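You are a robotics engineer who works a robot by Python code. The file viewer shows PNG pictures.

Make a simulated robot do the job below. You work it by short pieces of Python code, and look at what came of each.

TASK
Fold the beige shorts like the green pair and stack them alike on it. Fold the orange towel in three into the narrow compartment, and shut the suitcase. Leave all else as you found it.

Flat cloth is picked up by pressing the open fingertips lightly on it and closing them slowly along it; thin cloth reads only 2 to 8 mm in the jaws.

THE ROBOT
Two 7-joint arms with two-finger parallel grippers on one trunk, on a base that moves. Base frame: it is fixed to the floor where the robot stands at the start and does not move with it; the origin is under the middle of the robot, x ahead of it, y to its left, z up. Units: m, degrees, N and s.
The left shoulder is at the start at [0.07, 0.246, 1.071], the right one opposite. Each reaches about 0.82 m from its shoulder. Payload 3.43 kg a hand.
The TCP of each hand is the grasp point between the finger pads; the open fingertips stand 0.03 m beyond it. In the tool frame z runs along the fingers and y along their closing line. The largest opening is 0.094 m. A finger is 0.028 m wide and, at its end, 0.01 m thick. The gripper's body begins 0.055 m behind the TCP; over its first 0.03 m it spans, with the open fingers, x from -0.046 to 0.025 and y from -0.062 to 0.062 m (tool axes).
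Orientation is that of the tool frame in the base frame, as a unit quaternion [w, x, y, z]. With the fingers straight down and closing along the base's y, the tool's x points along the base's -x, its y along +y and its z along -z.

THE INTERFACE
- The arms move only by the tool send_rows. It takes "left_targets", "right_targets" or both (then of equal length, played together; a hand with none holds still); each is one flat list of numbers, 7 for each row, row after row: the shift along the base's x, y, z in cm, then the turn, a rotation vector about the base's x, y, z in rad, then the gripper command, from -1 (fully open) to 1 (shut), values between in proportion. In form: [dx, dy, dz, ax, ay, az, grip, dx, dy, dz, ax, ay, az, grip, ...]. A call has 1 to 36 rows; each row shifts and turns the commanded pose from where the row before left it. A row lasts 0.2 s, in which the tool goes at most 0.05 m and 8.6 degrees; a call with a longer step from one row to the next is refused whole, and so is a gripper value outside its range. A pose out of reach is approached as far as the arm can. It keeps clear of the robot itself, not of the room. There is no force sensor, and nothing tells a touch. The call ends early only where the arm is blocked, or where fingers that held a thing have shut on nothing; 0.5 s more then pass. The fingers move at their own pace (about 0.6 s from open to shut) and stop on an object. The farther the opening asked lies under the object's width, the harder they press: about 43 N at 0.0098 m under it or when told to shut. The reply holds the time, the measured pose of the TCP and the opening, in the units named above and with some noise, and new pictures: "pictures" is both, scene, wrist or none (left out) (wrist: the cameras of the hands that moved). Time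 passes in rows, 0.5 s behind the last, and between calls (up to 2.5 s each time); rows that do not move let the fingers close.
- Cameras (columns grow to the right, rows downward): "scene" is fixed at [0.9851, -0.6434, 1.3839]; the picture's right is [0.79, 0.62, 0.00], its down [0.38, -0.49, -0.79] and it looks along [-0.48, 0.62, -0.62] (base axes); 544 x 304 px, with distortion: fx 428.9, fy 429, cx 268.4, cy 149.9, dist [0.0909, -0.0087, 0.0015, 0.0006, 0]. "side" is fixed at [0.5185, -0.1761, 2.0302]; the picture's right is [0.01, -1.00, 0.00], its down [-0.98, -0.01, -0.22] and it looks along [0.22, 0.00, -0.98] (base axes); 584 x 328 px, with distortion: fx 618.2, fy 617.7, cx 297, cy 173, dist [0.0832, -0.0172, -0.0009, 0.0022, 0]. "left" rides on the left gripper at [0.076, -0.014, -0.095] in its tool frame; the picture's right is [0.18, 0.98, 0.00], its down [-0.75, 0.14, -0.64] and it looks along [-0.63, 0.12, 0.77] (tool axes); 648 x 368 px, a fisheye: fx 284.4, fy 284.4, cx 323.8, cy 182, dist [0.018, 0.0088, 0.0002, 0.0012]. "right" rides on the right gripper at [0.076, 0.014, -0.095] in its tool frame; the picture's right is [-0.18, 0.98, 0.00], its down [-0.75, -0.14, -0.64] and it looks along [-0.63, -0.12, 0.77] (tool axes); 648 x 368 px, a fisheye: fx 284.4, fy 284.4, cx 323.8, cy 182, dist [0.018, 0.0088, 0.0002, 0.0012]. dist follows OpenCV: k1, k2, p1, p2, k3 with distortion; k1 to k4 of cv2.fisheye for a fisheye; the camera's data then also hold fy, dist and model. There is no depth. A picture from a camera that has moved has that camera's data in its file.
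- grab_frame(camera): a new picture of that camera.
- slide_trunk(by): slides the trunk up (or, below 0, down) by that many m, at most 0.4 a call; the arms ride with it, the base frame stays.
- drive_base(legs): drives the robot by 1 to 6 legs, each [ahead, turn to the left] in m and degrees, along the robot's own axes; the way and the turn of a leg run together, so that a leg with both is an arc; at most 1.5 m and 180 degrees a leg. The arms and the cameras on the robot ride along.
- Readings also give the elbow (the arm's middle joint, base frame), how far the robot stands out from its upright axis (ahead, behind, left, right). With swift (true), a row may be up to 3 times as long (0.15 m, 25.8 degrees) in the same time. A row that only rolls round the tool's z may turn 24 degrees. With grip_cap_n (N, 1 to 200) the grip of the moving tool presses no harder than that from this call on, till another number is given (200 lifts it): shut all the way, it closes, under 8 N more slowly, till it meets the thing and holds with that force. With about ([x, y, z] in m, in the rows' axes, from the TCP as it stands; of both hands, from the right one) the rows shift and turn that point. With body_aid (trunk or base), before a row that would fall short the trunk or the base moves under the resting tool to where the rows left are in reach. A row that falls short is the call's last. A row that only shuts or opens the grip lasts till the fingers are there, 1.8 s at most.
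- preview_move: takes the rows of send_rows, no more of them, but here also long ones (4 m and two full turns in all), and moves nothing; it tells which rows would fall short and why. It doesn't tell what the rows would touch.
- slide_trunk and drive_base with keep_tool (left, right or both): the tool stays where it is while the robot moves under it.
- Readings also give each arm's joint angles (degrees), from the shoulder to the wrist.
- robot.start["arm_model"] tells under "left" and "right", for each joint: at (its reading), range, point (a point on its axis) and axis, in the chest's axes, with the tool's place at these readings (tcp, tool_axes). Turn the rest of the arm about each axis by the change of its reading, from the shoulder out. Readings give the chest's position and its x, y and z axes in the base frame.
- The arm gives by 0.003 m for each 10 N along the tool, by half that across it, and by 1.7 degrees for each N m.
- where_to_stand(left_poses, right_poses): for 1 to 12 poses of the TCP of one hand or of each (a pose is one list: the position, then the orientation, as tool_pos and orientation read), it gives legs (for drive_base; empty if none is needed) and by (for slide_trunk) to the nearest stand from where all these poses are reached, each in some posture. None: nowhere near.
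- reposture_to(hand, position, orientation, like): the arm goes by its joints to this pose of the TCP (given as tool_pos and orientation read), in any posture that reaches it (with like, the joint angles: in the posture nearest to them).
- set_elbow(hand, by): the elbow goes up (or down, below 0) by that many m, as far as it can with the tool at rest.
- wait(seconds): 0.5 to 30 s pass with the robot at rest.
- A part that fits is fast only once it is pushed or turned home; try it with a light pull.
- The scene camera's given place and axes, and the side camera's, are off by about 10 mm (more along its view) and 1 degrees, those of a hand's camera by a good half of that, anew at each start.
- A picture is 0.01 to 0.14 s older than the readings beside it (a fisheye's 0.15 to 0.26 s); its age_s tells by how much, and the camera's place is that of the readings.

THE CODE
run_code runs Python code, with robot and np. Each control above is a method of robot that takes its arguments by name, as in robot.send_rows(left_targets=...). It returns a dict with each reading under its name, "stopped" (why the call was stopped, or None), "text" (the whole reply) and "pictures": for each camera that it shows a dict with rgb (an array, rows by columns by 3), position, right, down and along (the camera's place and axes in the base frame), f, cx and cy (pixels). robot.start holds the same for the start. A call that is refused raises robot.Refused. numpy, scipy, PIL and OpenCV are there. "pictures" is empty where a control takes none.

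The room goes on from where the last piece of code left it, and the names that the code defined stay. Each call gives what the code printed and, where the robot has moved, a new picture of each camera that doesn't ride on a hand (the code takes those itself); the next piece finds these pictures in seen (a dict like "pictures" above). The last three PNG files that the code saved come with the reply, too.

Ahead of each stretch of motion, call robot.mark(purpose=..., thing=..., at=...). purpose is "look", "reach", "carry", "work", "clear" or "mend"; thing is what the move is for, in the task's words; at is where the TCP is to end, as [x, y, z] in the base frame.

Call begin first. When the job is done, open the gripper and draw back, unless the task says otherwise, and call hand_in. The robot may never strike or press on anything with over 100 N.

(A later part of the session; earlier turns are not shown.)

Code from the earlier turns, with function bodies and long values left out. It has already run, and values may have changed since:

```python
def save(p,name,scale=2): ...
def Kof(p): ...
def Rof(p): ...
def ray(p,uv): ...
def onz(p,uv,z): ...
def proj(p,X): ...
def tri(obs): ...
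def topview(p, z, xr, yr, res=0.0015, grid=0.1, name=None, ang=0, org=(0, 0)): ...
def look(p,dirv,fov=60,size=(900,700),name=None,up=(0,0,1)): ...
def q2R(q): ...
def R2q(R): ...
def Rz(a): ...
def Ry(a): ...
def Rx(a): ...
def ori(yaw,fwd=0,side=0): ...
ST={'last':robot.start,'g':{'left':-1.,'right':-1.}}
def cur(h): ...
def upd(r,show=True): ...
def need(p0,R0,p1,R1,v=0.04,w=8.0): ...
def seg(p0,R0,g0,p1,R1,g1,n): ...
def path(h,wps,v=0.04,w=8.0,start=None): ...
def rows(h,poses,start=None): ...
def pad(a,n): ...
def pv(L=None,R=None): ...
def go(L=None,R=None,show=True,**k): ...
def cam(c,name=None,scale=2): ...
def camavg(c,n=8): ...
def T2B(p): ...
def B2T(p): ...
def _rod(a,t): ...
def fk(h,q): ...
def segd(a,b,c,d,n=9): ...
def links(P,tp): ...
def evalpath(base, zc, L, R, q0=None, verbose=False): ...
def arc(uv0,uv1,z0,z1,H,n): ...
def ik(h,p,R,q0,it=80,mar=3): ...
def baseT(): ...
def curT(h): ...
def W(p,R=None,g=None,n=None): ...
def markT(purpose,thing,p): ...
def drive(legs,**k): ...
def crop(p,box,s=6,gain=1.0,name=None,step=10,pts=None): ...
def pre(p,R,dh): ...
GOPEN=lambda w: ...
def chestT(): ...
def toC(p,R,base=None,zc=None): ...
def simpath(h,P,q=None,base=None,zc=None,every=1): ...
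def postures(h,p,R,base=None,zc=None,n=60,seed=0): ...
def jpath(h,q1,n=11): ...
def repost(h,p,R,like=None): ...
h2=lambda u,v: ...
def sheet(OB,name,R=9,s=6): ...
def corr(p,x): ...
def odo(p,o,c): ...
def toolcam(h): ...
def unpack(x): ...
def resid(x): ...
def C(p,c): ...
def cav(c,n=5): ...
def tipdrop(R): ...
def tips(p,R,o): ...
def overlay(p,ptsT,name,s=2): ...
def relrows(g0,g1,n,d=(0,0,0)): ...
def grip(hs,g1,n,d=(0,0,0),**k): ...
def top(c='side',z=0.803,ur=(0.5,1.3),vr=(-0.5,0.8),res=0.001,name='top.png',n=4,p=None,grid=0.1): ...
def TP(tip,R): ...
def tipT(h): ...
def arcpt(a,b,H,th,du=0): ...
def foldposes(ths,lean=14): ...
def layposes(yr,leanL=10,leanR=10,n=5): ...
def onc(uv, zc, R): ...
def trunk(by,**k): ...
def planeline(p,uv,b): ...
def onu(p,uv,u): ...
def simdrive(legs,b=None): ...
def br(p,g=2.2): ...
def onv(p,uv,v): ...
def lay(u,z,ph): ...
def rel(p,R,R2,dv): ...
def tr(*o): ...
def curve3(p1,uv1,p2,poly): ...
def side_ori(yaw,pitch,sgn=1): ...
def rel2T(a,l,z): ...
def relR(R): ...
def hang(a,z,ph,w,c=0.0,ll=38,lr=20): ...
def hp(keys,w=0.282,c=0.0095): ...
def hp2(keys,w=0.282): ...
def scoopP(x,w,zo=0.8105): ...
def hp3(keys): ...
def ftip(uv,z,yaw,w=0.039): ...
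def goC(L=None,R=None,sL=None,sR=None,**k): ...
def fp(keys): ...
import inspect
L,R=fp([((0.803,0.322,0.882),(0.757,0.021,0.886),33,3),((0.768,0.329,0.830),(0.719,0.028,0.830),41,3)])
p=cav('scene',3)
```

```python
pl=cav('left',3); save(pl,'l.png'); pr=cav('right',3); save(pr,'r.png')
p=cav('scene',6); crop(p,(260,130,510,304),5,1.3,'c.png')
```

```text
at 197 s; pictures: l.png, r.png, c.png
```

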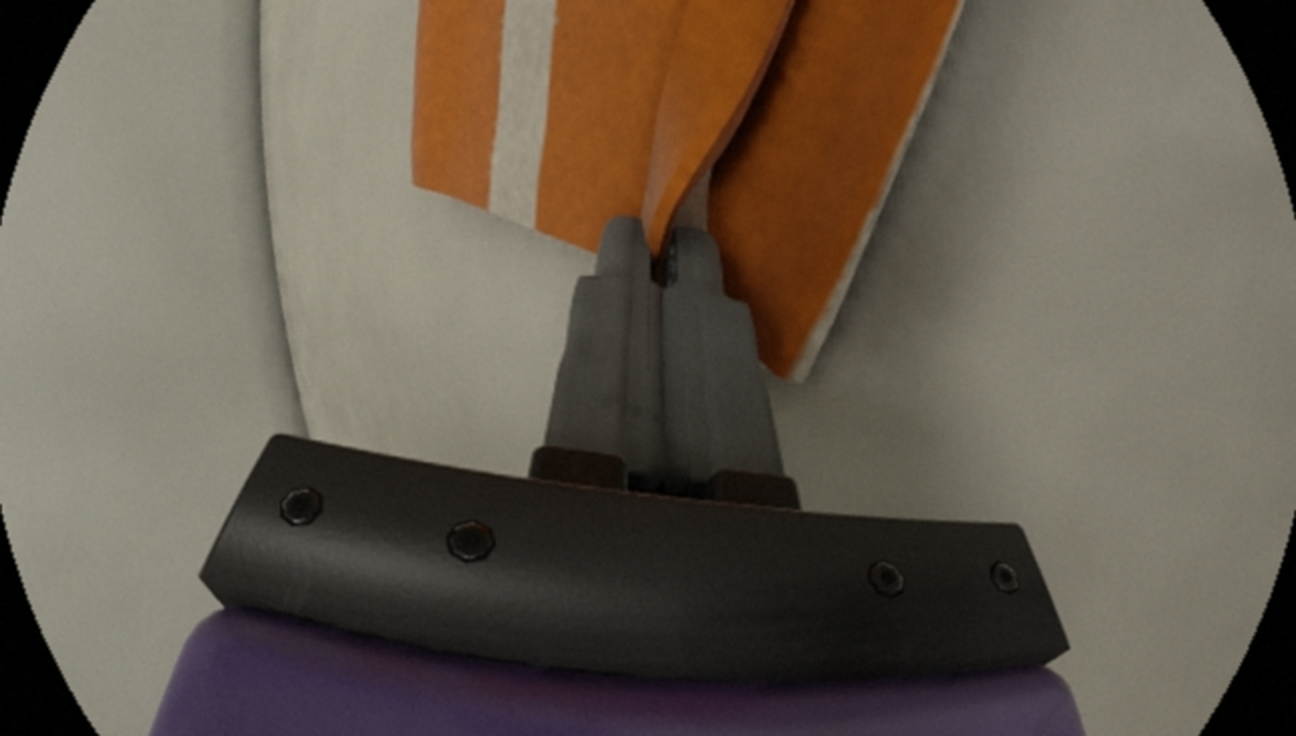

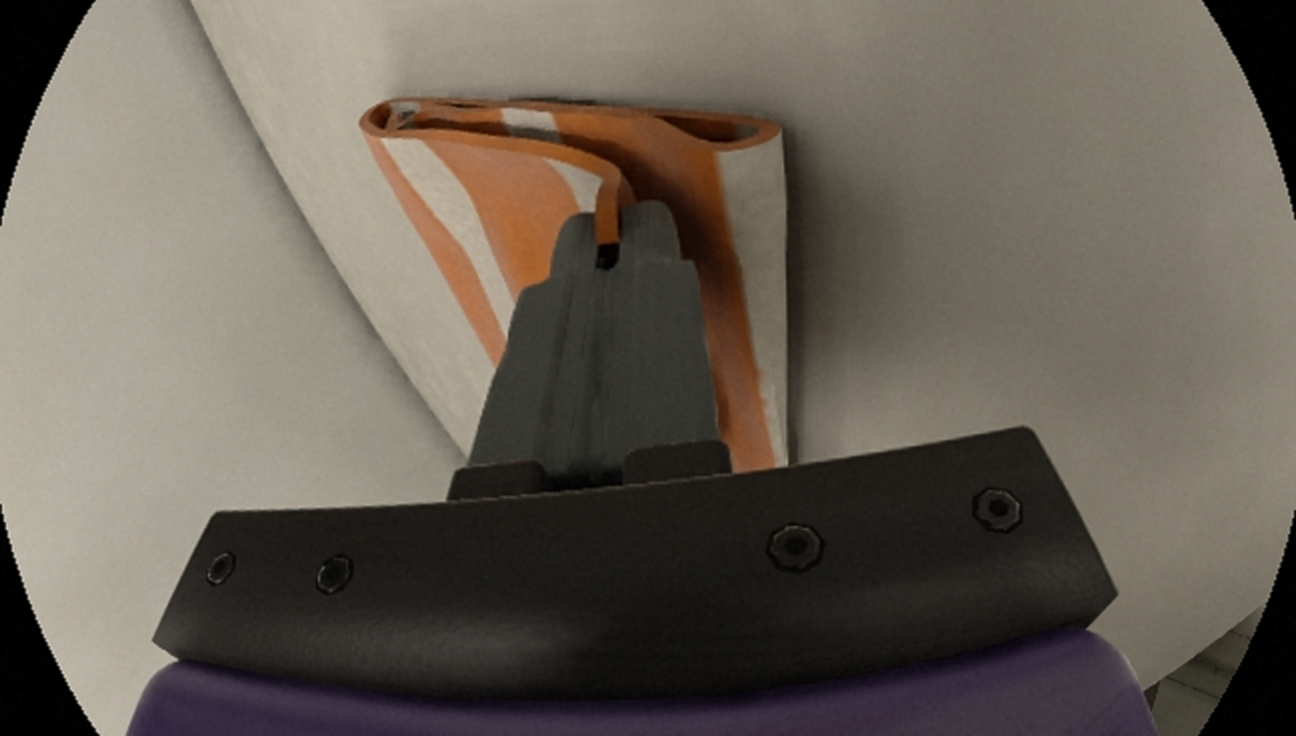

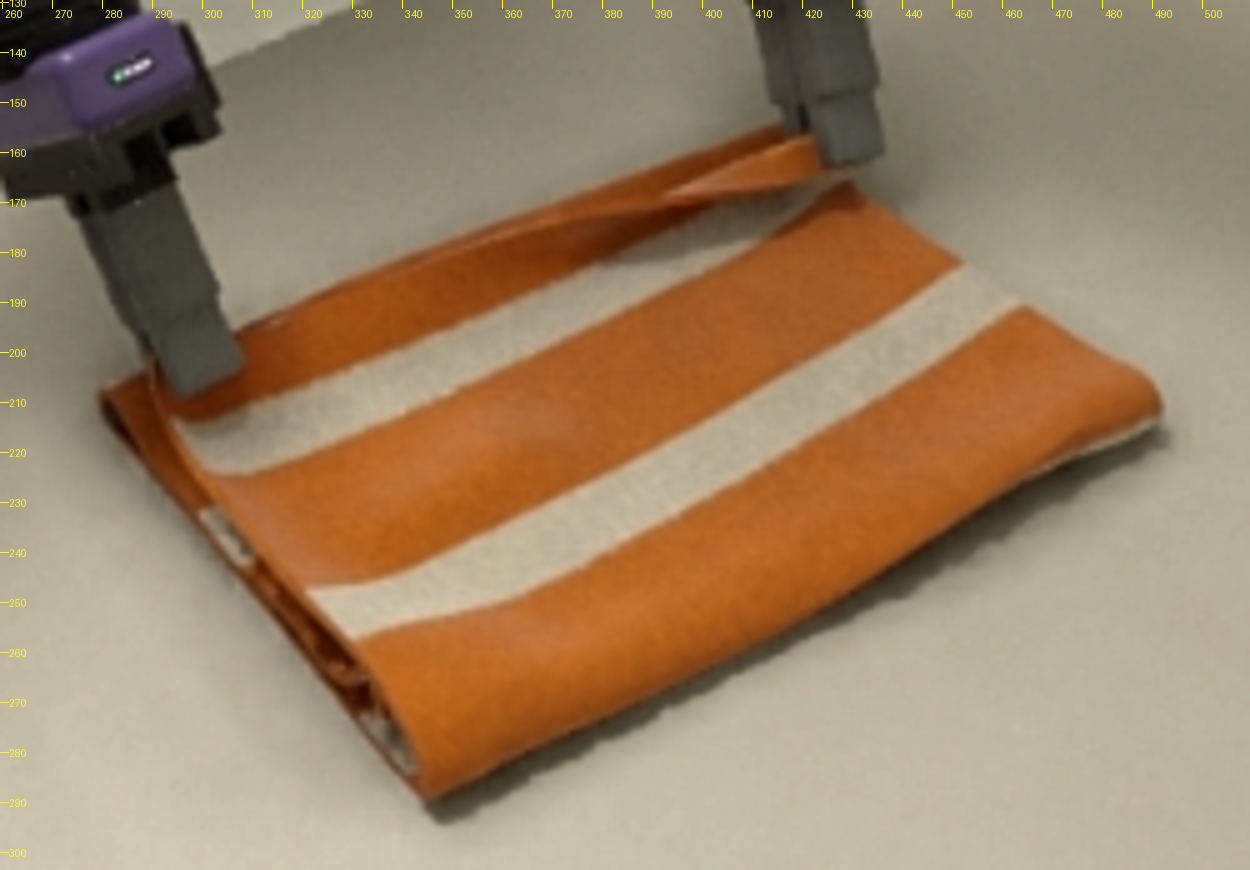

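```python
pl,Rl=curT('left'); pr,Rr=curT('right')
g=GOPEN(0.022)
L=path('left',[W(pl+[0,0,0.001],Rl,g,2),W(pl+[-0.004,0,0.003],Rl,g,1),W(pl+[-0.042,0.004,0.014],Rl,g,2),W(pl+[-0.06,0.012,0.06],Rl,g,2)])
R=path('right',[W(pr+[0,0,0.001],Rr,g,2),W(pr+[-0.004,0,0.003],Rr,g,1),W(pr+[-0.036,0.002,0.016],Rr,g,2),W(pr+[-0.04,-0.004,0.06],Rr,g,2)])
r=pv(L,R); print(r['text'][:300])
if 'every row' in r['text']:
    markT('clear','orange towel',pl+[-0.06,0.012,0.06])
    r=go(L,R)
    p=cav('scene',6); crop(p,(260,130,510,304),5,1.3,'c.png')
    top(ur=(0.55,1.05),vr=(-0.15,0.5),res=0.0006,grid=0.05,z=0.812)
```

```text
rows 7 right hand would fall short: row 7 (row 7: joint 4 at its end (1 is at the shoulder); short by 0.011 m and 0.0 degrees; the last pose is in reach with the trunk moved by -0.4 m; with body_aid the robot looks for a place from which the rows are in reach)
right hand would fall short: row 7 (row 7: joint 4 at its end (1 is at the shoulder); short by 0.011 m and 0.0 degrees; the last pose is in reach with the trunk moved by -0.4 m; with body_aid the robot looks for a place from which the rows are in reach)
at 197 s; pictures: scene, side
```

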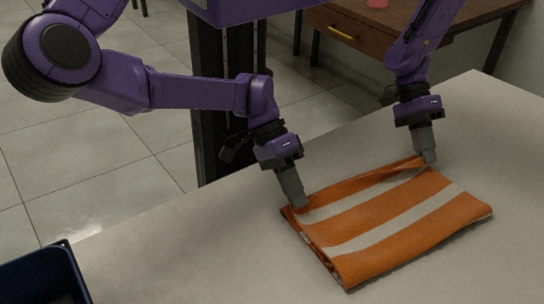

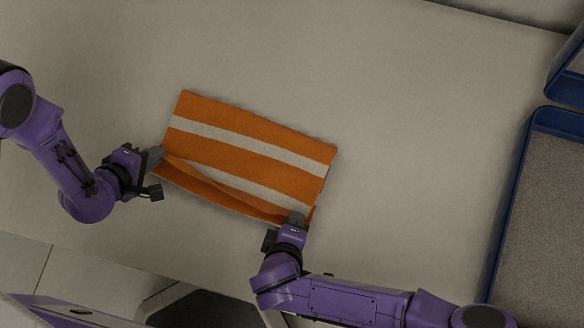

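```python
from scipy.spatial.transform import Rotation as Rot
up=Rot.from_rotvec([0,np.radians(15),0])
Rr2=up*Rr; Rl2=up*Rl
print(np.round(Rr2.as_matrix()[:,2],2))
L=path('left',[W(pl+[0,0,0.001],Rl,g,2),W(pl+[-0.004,0,0.003],Rl,g,1),W(pl+[-0.042,0.004,0.014],Rl,g,2),W(pl+[-0.045,0.012,0.065],Rl2,g,2)])
R=path('right',[W(pr+[0,0,0.001],Rr,g,2),W(pr+[-0.004,0,0.003],Rr,g,1),W(pr+[-0.036,0.002,0.016],Rr,g,2),W(pr+[-0.03,-0.004,0.065],Rr2,g,2)])
r=pv(L,R); print(r['text'][:300])
if 'every row' in r['text']:
    markT('clear','orange towel',pl+[-0.045,0.012,0.065])
    r=go(L,R)
    p=cav('scene',6); crop(p,(260,130,510,304),5,1.3,'c.png')
    top(ur=(0.55,1.05),vr=(-0.15,0.5),res=0.0006,grid=0.05,z=0.812)
```

```text
[ 0.44  0.03 -0.9 ]
rows 7 every row is in reach
every row is in reach
t 209.0 stopped None base [0.3703, 0.0862, -15.7] chest z 1.2476
  left [0.7719, 0.1471, 0.9178] [0.062, -0.537, 0.809, -0.233] open 0.022 J [131.3, 3.8, 9.5, 139.5, -13.1, 38.6, 77.1] elb [0.738, 0.254, 1.417]
  right [0.6518, -0.1553, 0.9177] [0.159, -0.56, 0.796, -0.166] open 0.0217 J [73.5, 60.0, 65.9, 143.8, -127.9, -89.7, 38.1] elb [0.462, -0.442, 1.188]
  err left [0.0001 0.0006 0.0003] 0.2
  err right [ 0.0004  0.0014 -0.0012] 0.4
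at 209 s; pictures: scene, side, c.png, top.png
```

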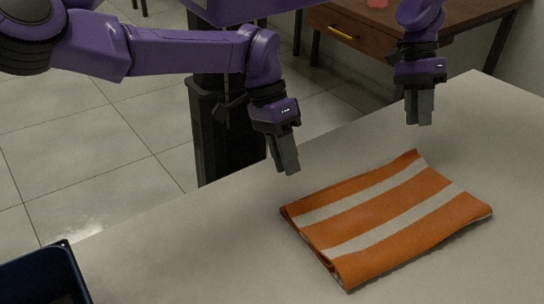

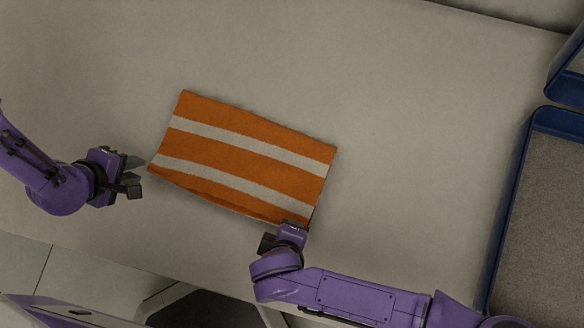

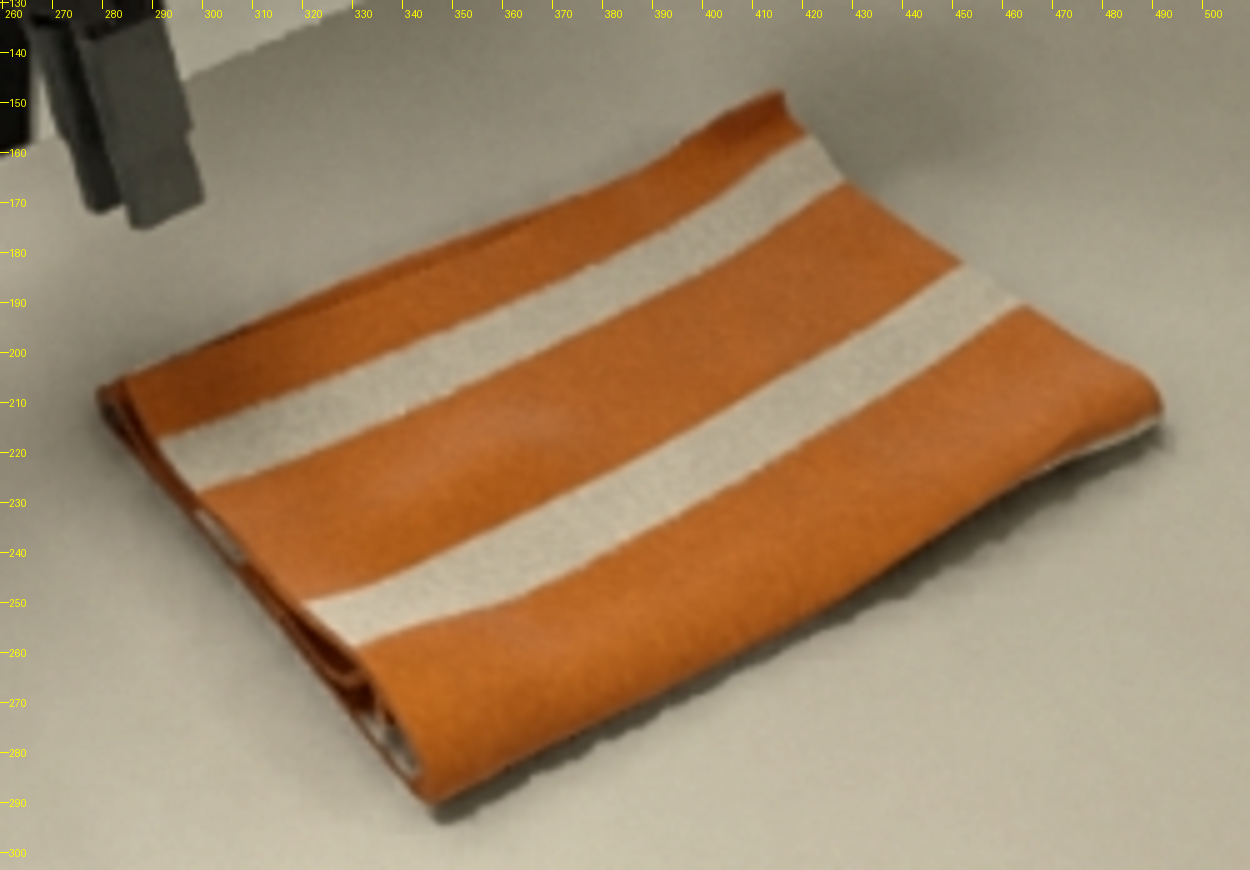

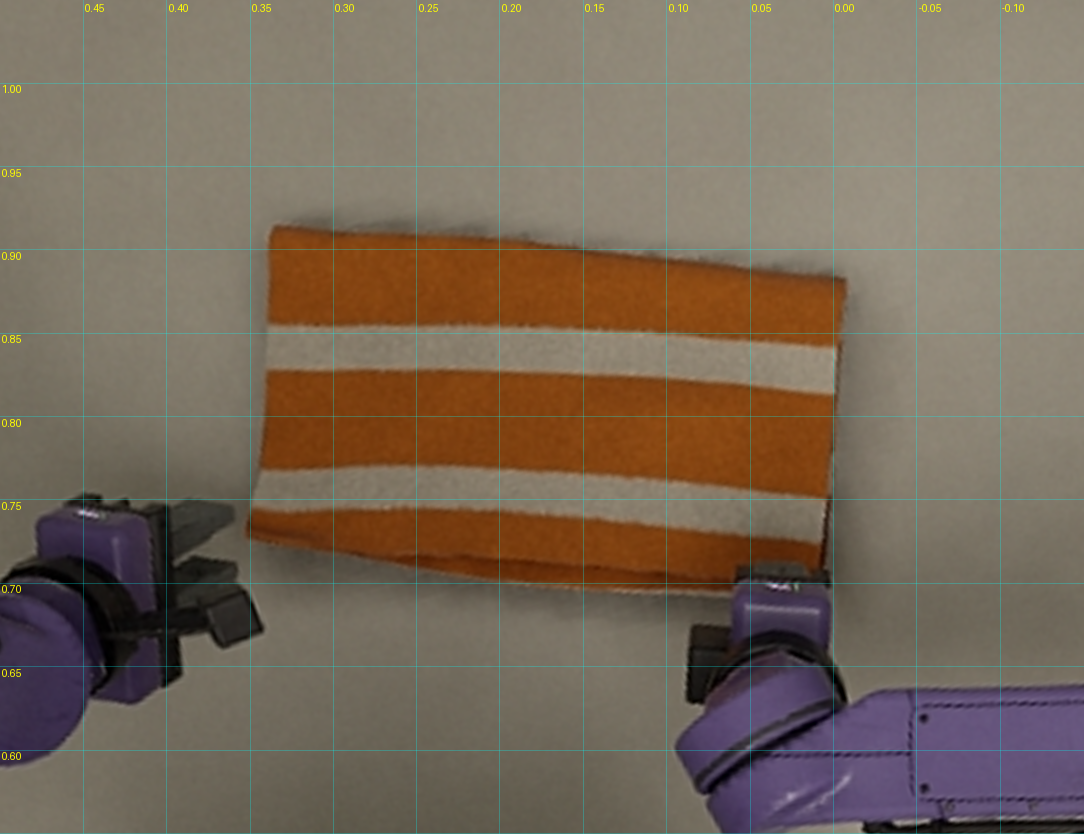

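```python
pl_=cav('left',3); save(pl_,'l.png'); pr_=cav('right',3); save(pr_,'r.png')
ps=cav('side',6); crop(ps,(130,75,350,245),5,1.3,'c.png')
```

```text
at 209 s; pictures: l.png, r.png, c.png
```

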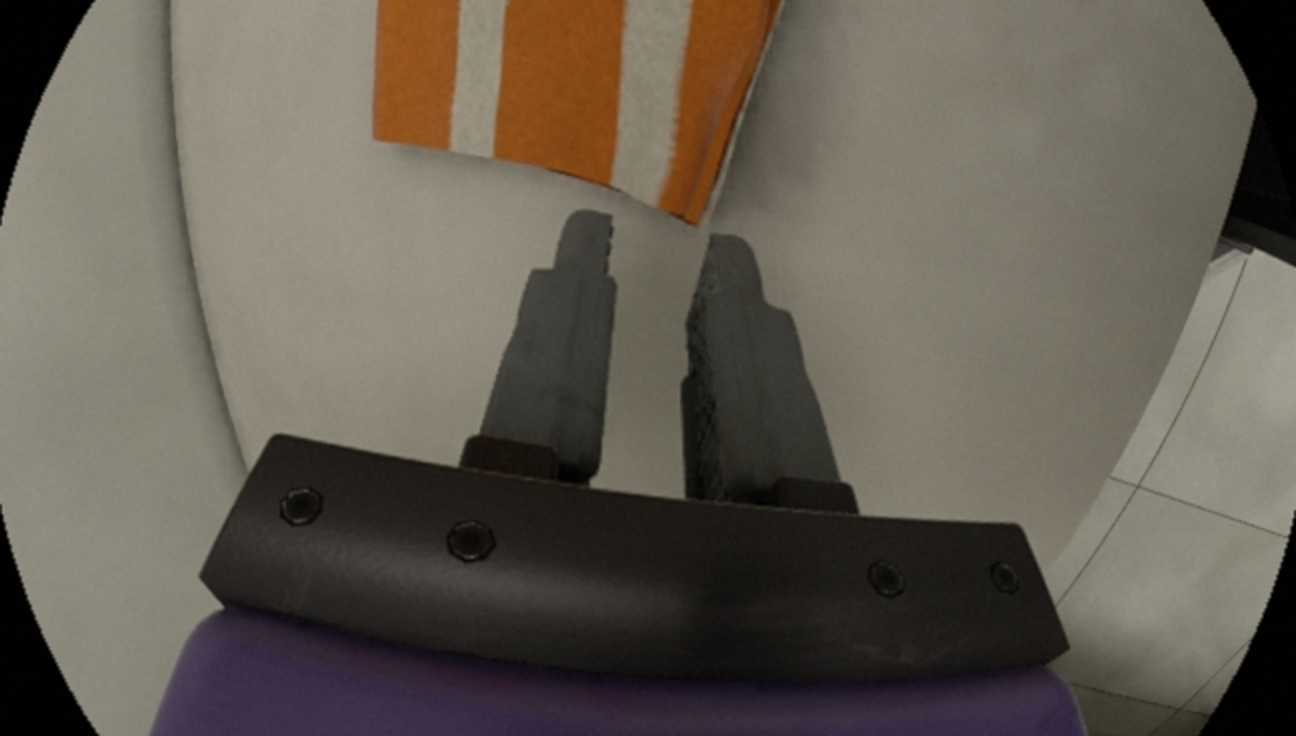

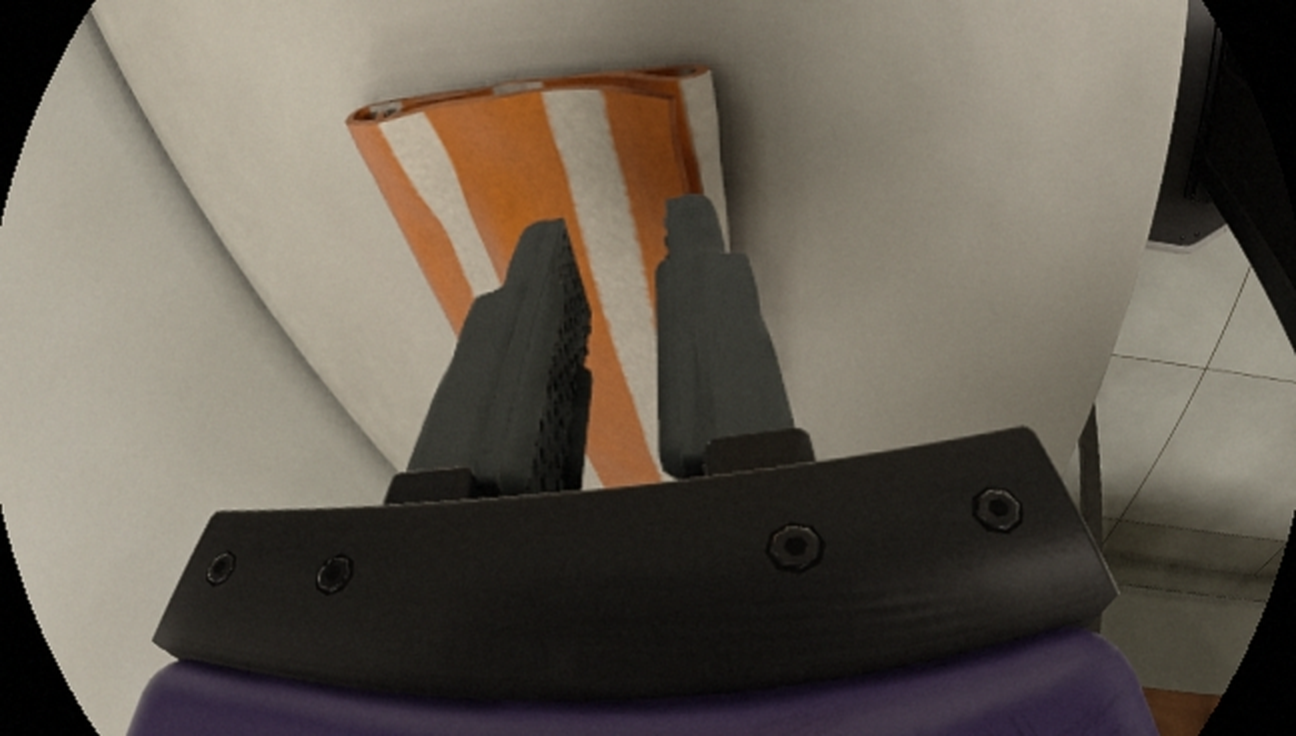

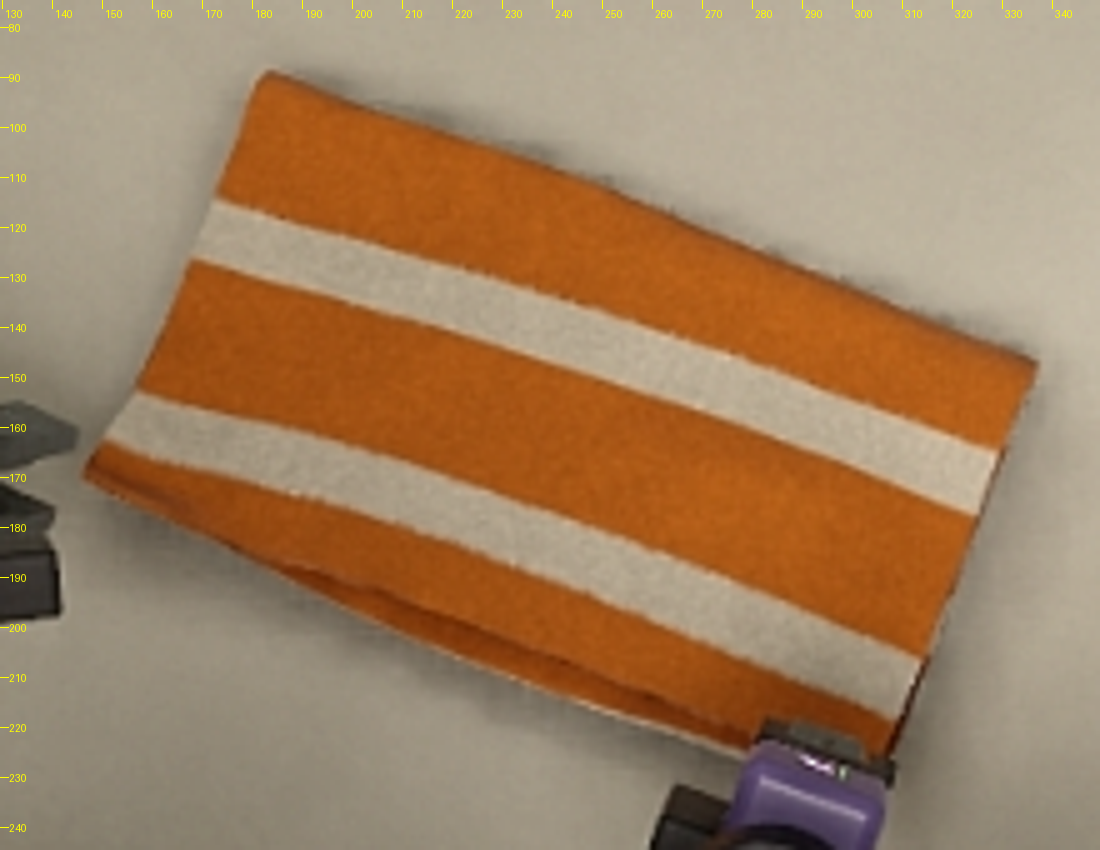

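```python
am=robot.start['arm_model']
for h in ('left','right'):
    a=am[h]
    print(h, type(a), (a.keys() if isinstance(a,dict) else len(a)))
    js=a['joints'] if isinstance(a,dict) and 'joints' in a else a
    try: print([j['range'] for j in js])
    except Exception as e: print(a)
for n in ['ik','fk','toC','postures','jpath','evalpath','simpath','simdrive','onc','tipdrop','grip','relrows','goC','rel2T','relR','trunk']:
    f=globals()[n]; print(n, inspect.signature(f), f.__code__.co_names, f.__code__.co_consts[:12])
print(np.round(ori(90).as_matrix(),2)); print(np.round(ori(90,10).as_matrix(),2)); print(np.round(ori(90,0,10).as_matrix(),2))
print(ST.keys())
```

```text
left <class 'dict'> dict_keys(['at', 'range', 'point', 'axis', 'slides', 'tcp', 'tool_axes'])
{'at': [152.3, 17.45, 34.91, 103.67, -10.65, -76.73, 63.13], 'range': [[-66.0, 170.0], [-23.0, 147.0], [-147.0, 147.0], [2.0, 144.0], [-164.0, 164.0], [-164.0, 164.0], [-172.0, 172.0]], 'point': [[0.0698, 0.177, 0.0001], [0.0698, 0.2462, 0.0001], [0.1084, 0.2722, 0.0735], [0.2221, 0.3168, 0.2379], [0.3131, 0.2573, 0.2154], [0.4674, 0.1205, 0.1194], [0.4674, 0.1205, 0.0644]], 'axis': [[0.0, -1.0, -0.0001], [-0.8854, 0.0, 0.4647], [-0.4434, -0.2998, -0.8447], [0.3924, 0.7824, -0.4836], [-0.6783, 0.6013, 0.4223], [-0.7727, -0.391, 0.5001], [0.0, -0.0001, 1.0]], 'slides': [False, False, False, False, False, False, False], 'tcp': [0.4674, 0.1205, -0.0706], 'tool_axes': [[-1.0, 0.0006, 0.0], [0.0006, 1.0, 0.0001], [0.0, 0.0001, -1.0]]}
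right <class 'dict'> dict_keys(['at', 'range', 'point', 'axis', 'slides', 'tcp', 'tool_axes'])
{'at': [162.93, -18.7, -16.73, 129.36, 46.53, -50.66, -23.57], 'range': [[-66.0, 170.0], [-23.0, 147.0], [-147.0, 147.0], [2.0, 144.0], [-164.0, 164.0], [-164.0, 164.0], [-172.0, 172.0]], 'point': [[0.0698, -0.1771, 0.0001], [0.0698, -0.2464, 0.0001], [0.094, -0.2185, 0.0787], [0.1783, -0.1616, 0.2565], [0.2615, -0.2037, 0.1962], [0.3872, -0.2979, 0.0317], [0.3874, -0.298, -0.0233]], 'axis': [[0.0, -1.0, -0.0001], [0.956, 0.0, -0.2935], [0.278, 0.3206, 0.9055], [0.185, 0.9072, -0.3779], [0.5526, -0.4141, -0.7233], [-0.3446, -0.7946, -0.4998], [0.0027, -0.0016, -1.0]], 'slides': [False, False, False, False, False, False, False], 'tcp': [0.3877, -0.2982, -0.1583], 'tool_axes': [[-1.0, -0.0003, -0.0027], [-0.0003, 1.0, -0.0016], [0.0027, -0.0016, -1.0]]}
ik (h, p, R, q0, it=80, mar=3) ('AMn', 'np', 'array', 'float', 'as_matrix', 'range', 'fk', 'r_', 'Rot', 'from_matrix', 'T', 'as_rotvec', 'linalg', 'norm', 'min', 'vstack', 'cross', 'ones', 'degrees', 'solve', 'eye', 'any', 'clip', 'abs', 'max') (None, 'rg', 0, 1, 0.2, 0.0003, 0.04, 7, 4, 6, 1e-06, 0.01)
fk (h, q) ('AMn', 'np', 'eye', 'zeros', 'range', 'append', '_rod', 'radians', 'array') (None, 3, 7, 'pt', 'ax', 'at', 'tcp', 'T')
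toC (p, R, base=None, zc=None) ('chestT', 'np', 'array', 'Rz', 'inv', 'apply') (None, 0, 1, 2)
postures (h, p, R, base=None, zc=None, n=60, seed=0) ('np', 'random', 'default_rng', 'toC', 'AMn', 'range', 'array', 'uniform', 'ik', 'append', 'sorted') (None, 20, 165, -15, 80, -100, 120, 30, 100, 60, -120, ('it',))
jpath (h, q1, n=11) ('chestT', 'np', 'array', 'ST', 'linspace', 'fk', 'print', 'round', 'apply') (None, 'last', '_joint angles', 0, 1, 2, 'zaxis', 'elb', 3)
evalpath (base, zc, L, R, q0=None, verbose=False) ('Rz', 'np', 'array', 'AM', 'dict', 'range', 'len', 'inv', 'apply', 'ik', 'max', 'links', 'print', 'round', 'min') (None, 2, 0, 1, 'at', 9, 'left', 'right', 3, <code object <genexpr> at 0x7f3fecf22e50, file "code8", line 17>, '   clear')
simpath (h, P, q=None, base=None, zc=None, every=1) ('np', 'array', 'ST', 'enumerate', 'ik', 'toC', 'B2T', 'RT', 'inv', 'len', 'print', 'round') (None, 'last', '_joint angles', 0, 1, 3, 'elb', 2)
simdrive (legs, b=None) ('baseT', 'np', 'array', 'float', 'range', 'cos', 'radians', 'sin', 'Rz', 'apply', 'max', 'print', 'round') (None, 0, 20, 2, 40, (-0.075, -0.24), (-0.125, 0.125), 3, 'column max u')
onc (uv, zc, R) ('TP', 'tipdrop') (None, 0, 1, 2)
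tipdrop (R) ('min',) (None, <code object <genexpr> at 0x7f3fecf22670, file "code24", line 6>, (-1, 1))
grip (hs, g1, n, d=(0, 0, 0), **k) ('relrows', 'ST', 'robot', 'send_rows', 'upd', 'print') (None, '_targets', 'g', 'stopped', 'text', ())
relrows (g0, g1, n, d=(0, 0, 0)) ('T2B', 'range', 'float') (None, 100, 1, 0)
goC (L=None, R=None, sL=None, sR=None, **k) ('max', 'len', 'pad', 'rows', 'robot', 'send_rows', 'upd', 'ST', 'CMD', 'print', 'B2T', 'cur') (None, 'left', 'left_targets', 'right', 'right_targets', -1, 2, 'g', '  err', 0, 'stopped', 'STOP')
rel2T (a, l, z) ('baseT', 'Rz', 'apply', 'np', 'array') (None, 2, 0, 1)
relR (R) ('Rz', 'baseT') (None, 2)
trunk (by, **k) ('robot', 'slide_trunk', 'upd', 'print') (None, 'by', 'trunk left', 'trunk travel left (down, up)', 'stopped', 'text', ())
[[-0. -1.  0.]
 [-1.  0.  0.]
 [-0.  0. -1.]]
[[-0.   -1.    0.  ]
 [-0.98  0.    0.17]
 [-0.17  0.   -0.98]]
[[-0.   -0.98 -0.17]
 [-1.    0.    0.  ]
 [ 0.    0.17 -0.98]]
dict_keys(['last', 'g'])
at 209 s; pictures: none, as the robot has not moved
```

```python
def Rphi(yaw,ph):  # closing along the line at yaw from u, fingers leaning forward by ph
    return Rz(yaw)*Ry(-ph)*ori(90)
print(np.round(Rphi(0,20).as_matrix()[:,2],2))
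Rl0=Rphi(-8,8); Rr0=Rphi(-2,8)
for h,p,R in (('left',(0.722,0.302,0.83),Rl0),('right',(0.70,0.056,0.83),Rr0)):
    ps=postures(h,np.array(p),R,n=60)
    print(h,len(ps))
    for q in ps[::2]: print('  ',np.round(q if not isinstance(q,tuple) else q[0]))
```

```text
[ 0.34 -0.   -0.94]
left 51
   [  10.   30.  135.  114. -120. -113.  169.]
   [  10.   30.  135.  114. -120. -113.  169.]
   [  10.   30.  135.  114. -120. -113.  169.]
   [ 23.  38. 122. 114.  -1. 106. -72.]
   [ 43.  44. 100. 114.  14.  94. -55.]
   [ 66.  43.  75. 114.  28.  80. -39.]
   [ 72.  41.  68. 114.  32.  76. -34.]
   [ 79.  39.  61. 114.  36.  71. -29.]
   [  83.   37.   56.  114. -104.  -67. -169.]
   [ 100.   23.   37.  114. -103.  -48. -163.]
   [102.  21.  35. 114.  53.  46.  -7.]
   [103.  19.  33. 114.  54.  43.  -4.]
   [106.  14.  30. 114.  57.  38.   0.]
   [112.   3.  22. 114.  60.  27.  13.]
   [114.  -3.  19. 114.  61.  21.  19.]
   [115.  -6.  17. 114.  60.  17.  25.]
   [115.  -7.  17. 114.  60.  17.  26.]
   [117. -14.  13. 114.  49.  10.  46.]
   [ 118.  -17.   12.  114. -134.   -8. -119.]
   [118. -17.  12. 114.  38.   8.  61.]
   [118. -18.  12. 114.  33.   7.  66.]
   [118. -20.  11. 114.  21.   6.  81.]
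   [118. -20.  11. 114.  20.   6.  81.]
   [118. -20.  11. 114.  20.   6.  81.]
   [118. -20.  11. 114.  20.   6.  81.]
   [118. -20.  11. 114.  24.   7.  77.]
right 51
   [ -1.  23. 144. 118. -28. 119.  93.]
   [ 38.  45. 102. 118.   9.  98. 134.]
   [  42.   46.   98.  118. -111.  -96.   15.]
   [ 59.  45.  81. 118.  21.  87. 148.]
   [  73.   42.   65.  118. -107.  -77.   22.]
   [  79.   40.   59.  118. -107.  -73.   24.]
   [  84.   37.   54.  118. -106.  -69.   25.]
   [ 86.  36.  52. 118.  37.  67. 169.]
   [  89.   34.   49.  118. -106.  -65.   27.]
   [  95.   29.   42.  118. -106.  -58.   29.]
   [ 101.   23.   36.  118. -106.  -51.   32.]
   [ 104.   17.   32.  118.   50.   45. -169.]
   [ 107.   13.   28.  118. -107.  -40.   37.]
   [ 113.    1.   21.  118. -112.  -28.   45.]
   [ 114.   -4.   19.  118.   53.   24. -143.]
   [ 115.   -5.   19.  118. -115.  -23.   50.]
   [ 115.   -7.   17.  118.   52.   20. -137.]
   [119. -20.  12. 118.  27.  11. -97.]
   [119. -20.  12. 118.  27.  11. -97.]
   [119. -20.  12. 118.  27.  11. -97.]
   [119. -20.  12. 118.  27.  11. -97.]
   [119. -20.  12. 118.  26.  11. -97.]
   [119. -20.  12. 118.  26.  11. -97.]
   [119. -20.  12. 118.  26.  11. -97.]
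   [119. -20.  12. 118.  26.  11. -97.]
   [ 119.  -20.   12.  118. -148.  -11.   88.]
at 209 s; pictures: none, as the robot has not moved
```

```python
Rl0=Rphi(-7,5); Rr0=Rphi(-4,5)
cl=np.array([0.716+0.010,0.301,0.8035]); cr=np.array([0.693+0.010,0.055,0.8035])
hl=TP(cl+[0,0,0.075],Rl0)
q=ik('left',*toC(hl,Rl0),np.array([95,38,50,130,45,65,-15.]))
print(q)
ql=q[0] if isinstance(q,tuple) else q
jpath('left',ql)
# whole sequence test
def seq(base,ql,qr):
    out=[]
    for name,tl,tr_,Rl,Rr,b in [('pick',cl,cr,Rl0,Rr0,None),
        ('lift',cl+[0.09,0,0.2],cr+[0.09,0,0.2],Rphi(-5,5),Rphi(-5,5),None),
        ('high',cl+[0.09,0,0.32],cr+[0.09,0,0.32],Rphi(-5,15),Rphi(-5,15),None),
        ('over',np.array([0.955,-0.57,1.12]),np.array([0.709,-0.565,1.12]),Rphi(-91,15),Rphi(-91,15),base),
        ('touch',np.array([0.955,-0.56,0.98]),np.array([0.709,-0.555,0.98]),Rphi(-91,10),Rphi(-91,10),base),
        ('down',np.array([0.955,-0.418,0.83]),np.array([0.709,-0.412,0.83]),Rphi(-91,0),Rphi(-91,0),base)]:
        a=ik('left',*toC(TP(tl,Rl),Rl,b),ql,it=200); c=ik('right',*toC(TP(tr_,Rr),Rr,b),qr,it=200)
        ql,qr=a[0],c[0]
        print(name,np.round(ql),np.round(a[1],3),np.round(qr),np.round(c[1],3))
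qr=np.array(ST['last']['right_joint angles'])
for b in [(0.40,-0.25,-50),(0.38,-0.2,-60)]:
    print(b); seq(np.array(b),ql,qr)
```

```text
(array([100.9227,  36.5004,  51.8539, 121.07  ,  56.5075,  67.5407,
       -28.1476]), np.float64(2.518241599125175e-05), array([[ 0.0698,  0.177 ,  0.0001],
       [ 0.0698,  0.2462,  0.0001],
       [ 0.1384,  0.2978,  0.0133],
       [ 0.3154,  0.3997,  0.0289],
       [ 0.3535,  0.3144, -0.0311],
       [ 0.3732,  0.1214, -0.1499],
       [ 0.378 ,  0.1208, -0.2047]]))
0.0 [0.7  0.35 0.92] zaxis [ 0.42 -0.21 -0.88] elb [0.64 0.44 1.42]
0.1 [0.71 0.33 0.92] zaxis [ 0.45 -0.21 -0.87] elb [0.65 0.46 1.4 ]
0.2 [0.72 0.32 0.91] zaxis [ 0.47 -0.2  -0.86] elb [0.65 0.47 1.39]
0.3 [0.73 0.31 0.91] zaxis [ 0.48 -0.18 -0.86] elb [0.66 0.49 1.38]
0.4 [0.73 0.3  0.91] zaxis [ 0.48 -0.14 -0.87] elb [0.66 0.5  1.36]
0.5 [0.74 0.3  0.91] zaxis [ 0.46 -0.1  -0.88] elb [0.66 0.51 1.35]
0.6 [0.74 0.29 0.91] zaxis [ 0.42 -0.07 -0.9 ] elb [0.66 0.53 1.33]
0.7 [0.74 0.3  0.91] zaxis [ 0.36 -0.03 -0.93] elb [0.66 0.54 1.32]
0.8 [0.73 0.3  0.91] zaxis [ 0.29 -0.01 -0.96] elb [0.66 0.56 1.3 ]
0.9 [0.73 0.3  0.91] zaxis [ 0.19 -0.   -0.98] elb [0.66 0.57 1.29]
1.0 [0.72 0.3  0.91] zaxis [ 0.09 -0.01 -1.  ] elb [0.65 0.58 1.28]
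(0.4, -0.25, -50)
pick [ 91.  32.  49. 112.  50.  61. -23.] 0.0 [  72.   43.   68.  117. -102.  -79.   21.] 0.0
lift [114.  36.  60. 109.  77.  79. -50.] 0.0 [ 95.  44.  81. 114. -64. -98.  15.] 0.0
high [128.  41.  64. 115.  77.  86. -51.] 0.0 [ 109.   46.   85.  120.  -54. -107.   22.] 0.0
over [ 120.   44.   62.   86.   89.   83. -119.] 0.0 [ 119.    7.   77.   96.  -41. -106.   69.] 0.0
touch [ 107.   42.   58.   86.   86.   71. -114.] 0.0 [103.   6.  70.  97. -60. -92.  67.] 0.0
down [  98.   53.   46.   95.   76.   61. -108.] 0.0 [ 82. -10.  64.  86. -75. -76.  72.] 0.0
(0.38, -0.2, -60)
pick [ 91.  32.  49. 112.  50.  61. -23.] 0.0 [  72.   43.   68.  117. -102.  -79.   21.] 0.0
lift [114.  36.  60. 109.  77.  79. -50.] 0.0 [ 95.  44.  81. 114. -64. -98.  15.] 0.0
high [128.  41.  64. 115.  77.  86. -51.] 0.0 [ 109.   46.   85.  120.  -54. -107.   22.] 0.0
over [ 123.   52.   57.   84.   87.   85. -121.] 0.0 [ 113.   -6.   79.   76.  -44. -108.   54.] 0.0
touch [ 109.   50.   55.   83.   86.   72. -115.] 0.0 [ 98.  -6.  73.  76. -59. -94.  51.] 0.0
down [  99.   61.   44.   93.   77.   61. -109.] 0.0 [ 79. -19.  65.  70. -71. -78.  55.] 0.0
at 209 s; pictures: none, as the robot has not moved
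```

```python
markT('reach','orange towel',TP(cl,Rl0))
r=repost('left',hl,Rl0,like=[95,38,55,121,52,70,-30])
g5=GOPEN(0.05)
L=path('left',[W(TP(cl+[0,0,0.045],Rl0),Rl0,g5,4)])
R=path('right',[W(TP(cr+[0,0,0.045],Rr0),Rr0,g5,4)])
r=pv(L,R); print(r['text'][:300])
if 'every row' in r['text']:
    r=go(L,R)
    pl_=cav('left',3); save(pl_,'l.png'); pr_=cav('right',3); save(pr_,'r.png')
    p=cav('scene',6); crop(p,(260,110,510,304),5,1.3,'c.png')
```

```text
t 211.4 stopped None base [0.3703, 0.0862, -15.7] chest z 1.2466
  left [0.7788, 0.0957, 0.9086] [0.024, -0.553, 0.832, -0.035] open 0.022 J [98.3, 38.1, 54.8, 121.4, 54.2, 70.7, -30.0] elb [0.783, 0.393, 1.265]
  right [0.6521, -0.1562, 0.9177] [0.159, -0.56, 0.796, -0.167] open 0.0217 J [72.6, 60.4, 66.9, 144.0, -127.8, -90.1, 37.7] elb [0.46, -0.442, 1.186]
rows 4 every row is in reach
every row is in reach
t 212.8 stopped None base [0.3703, 0.0862, -15.7] chest z 1.2477
  left [0.7771, 0.0951, 0.8783] [0.025, -0.556, 0.83, -0.038] open 0.0502 J [94.2, 36.3, 53.3, 118.5, 50.8, 67.7, -26.9] elb [0.786, 0.384, 1.248]
  right [0.6885, -0.1353, 0.8792] [0.024, -0.576, 0.817, -0.032] open 0.0498 J [74.6, 46.3, 72.4, 123.1, -95.5, -86.0, 22.9] elb [0.525, -0.41, 1.18]
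  err left [-0.0007 -0.0006 -0.0001] 0.3
  err right [-0.0009 -0.0001  0.0008] 0.4
at 213 s; pictures: scene, side, l.png, r.png, c.png
```

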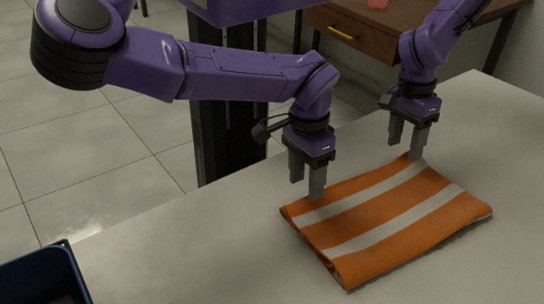

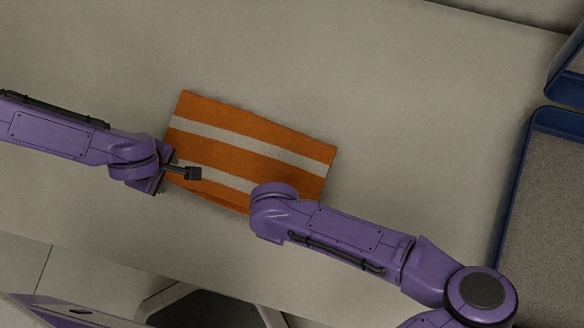

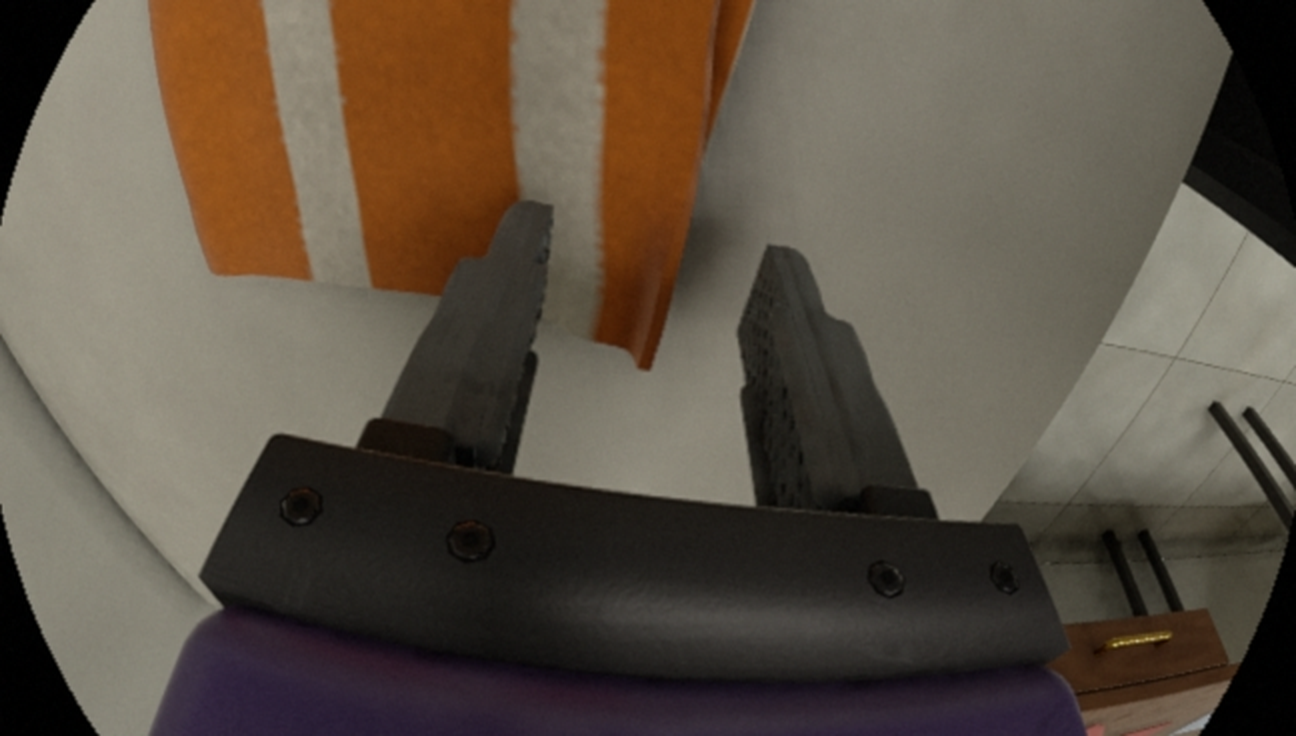

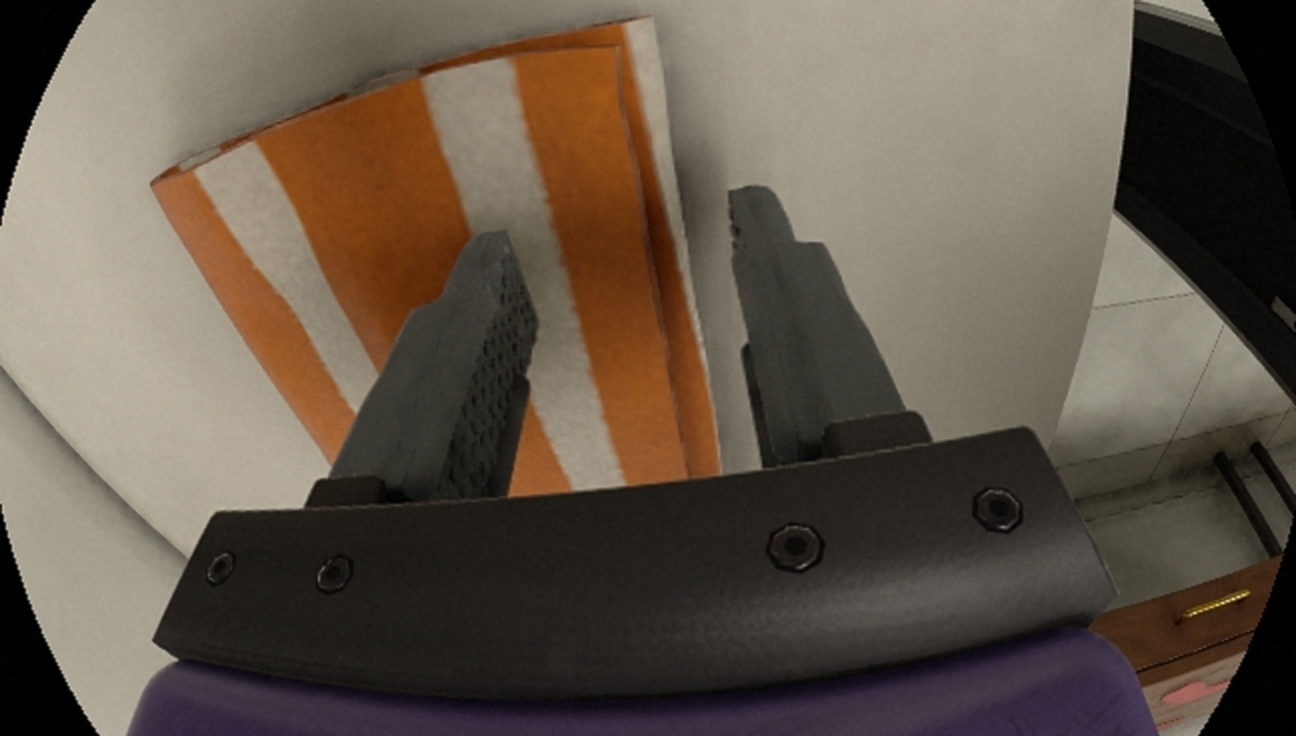

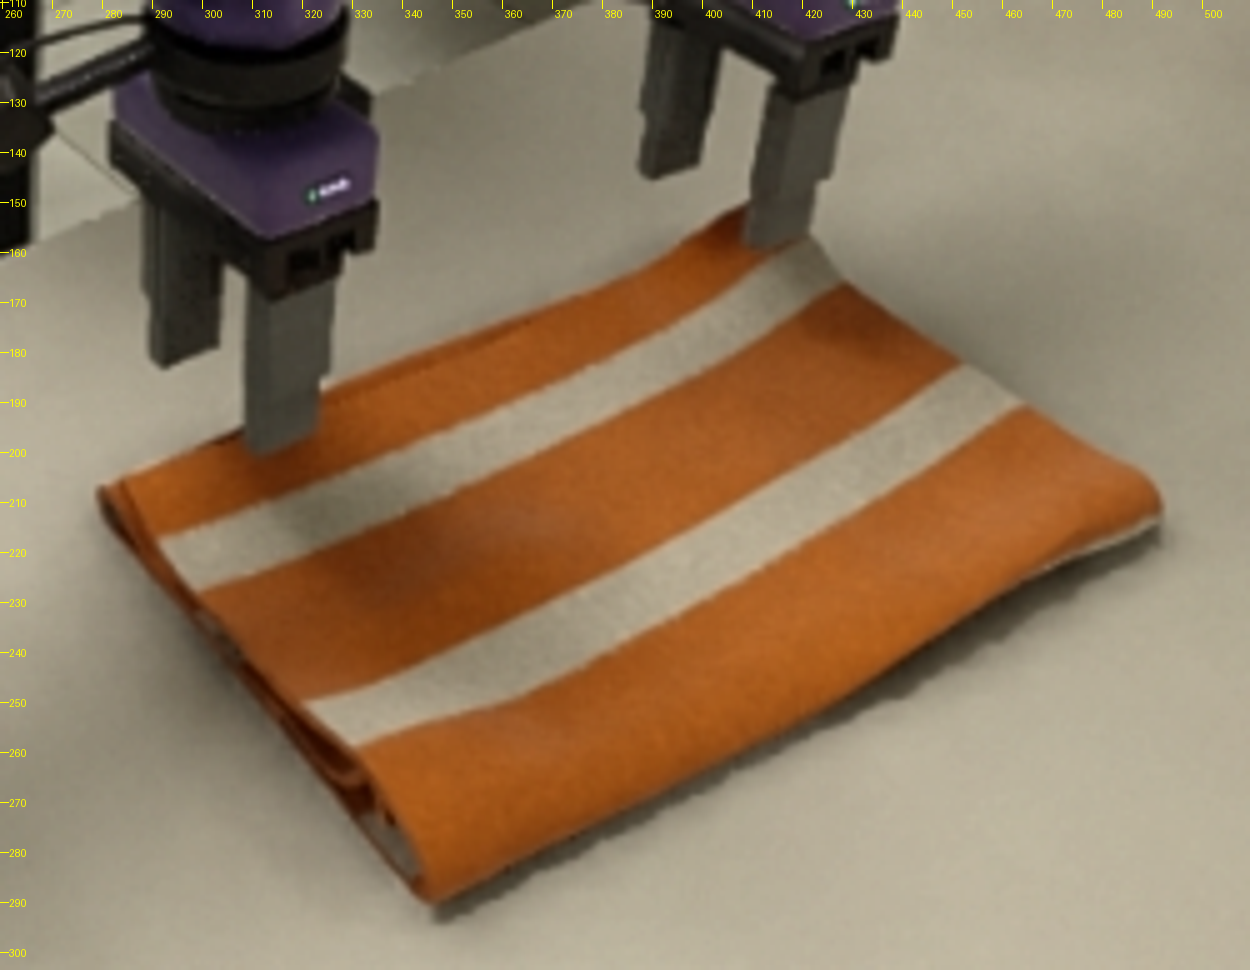

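```python
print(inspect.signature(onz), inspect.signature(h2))
for nm,p,pts,z in (('R fold',pr_,[(670,120),(685,220),(700,300),(712,400)],0.81),('R flap',pr_,[(628,120),(648,220),(662,300),(678,400)],0.825),
                   ('L fold',pl_,[(745,30),(725,90),(706,150)],0.81),('L flap',pl_,[(716,30),(706,150),(690,240),(668,310),(652,368)],0.83)):
    for x in pts:
        print(nm,x,np.round(B2T(onz(p,*h2(*x),z)) if False else onz(p,*h2(*x),z),4))
```

```text
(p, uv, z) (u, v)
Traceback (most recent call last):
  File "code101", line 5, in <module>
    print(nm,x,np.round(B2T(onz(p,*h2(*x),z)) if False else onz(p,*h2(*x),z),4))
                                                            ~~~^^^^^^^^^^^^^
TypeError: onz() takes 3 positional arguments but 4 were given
at 213 s; pictures: none, as the robot has not moved
```

```python
for nm,p,pts,z in (('R fold',pr_,[(670,120),(685,220),(700,300),(712,400)],0.81),('R flap',pr_,[(628,120),(648,220),(662,300),(678,400)],0.825),
                   ('L fold',pl_,[(745,30),(725,90),(706,150)],0.81),('L flap',pl_,[(716,30),(706,150),(690,240),(668,310),(652,368)],0.83)):
    for x in pts:
        print(nm,x,np.round(onz(p,h2(*x),z),4))
print(tipT('left'),tipT('right'))
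```

```text
R fold (670, 120) [[ 0.6715 -0.1515  0.81  ]]
R fold (685, 220) [[ 0.6828 -0.1218  0.81  ]]
R fold (700, 300) [[ 0.6922 -0.0935  0.81  ]]
R fold (712, 400) [[ 0.7089 -0.0502  0.81  ]]
R flap (628, 120) [[ 0.678  -0.1601  0.825 ]]
R flap (648, 220) [[ 0.688  -0.1329  0.825 ]]
R flap (662, 300) [[ 0.6977 -0.1078  0.825 ]]
R flap (678, 400) [[ 0.7132 -0.0687  0.825 ]]
L fold (745, 30) [[0.7479 0.0445 0.81  ]]
L fold (725, 90) [[0.7557 0.0606 0.81  ]]
L fold (706, 150) [[0.7637 0.0776 0.81  ]]
L flap (716, 30) [[0.7554 0.0414 0.83  ]]
L flap (706, 150) [[0.7626 0.0713 0.83  ]]
L flap (690, 240) [[0.7707 0.0964 0.83  ]]
L flap (668, 310) [[0.7809 0.1186 0.83  ]]
L flap (652, 368) [[0.7899 0.1402 0.83  ]]
[0.7256 0.3002 0.8484] [0.7019 0.0547 0.8493]
at 213 s; pictures: none, as the robot has not moved
```

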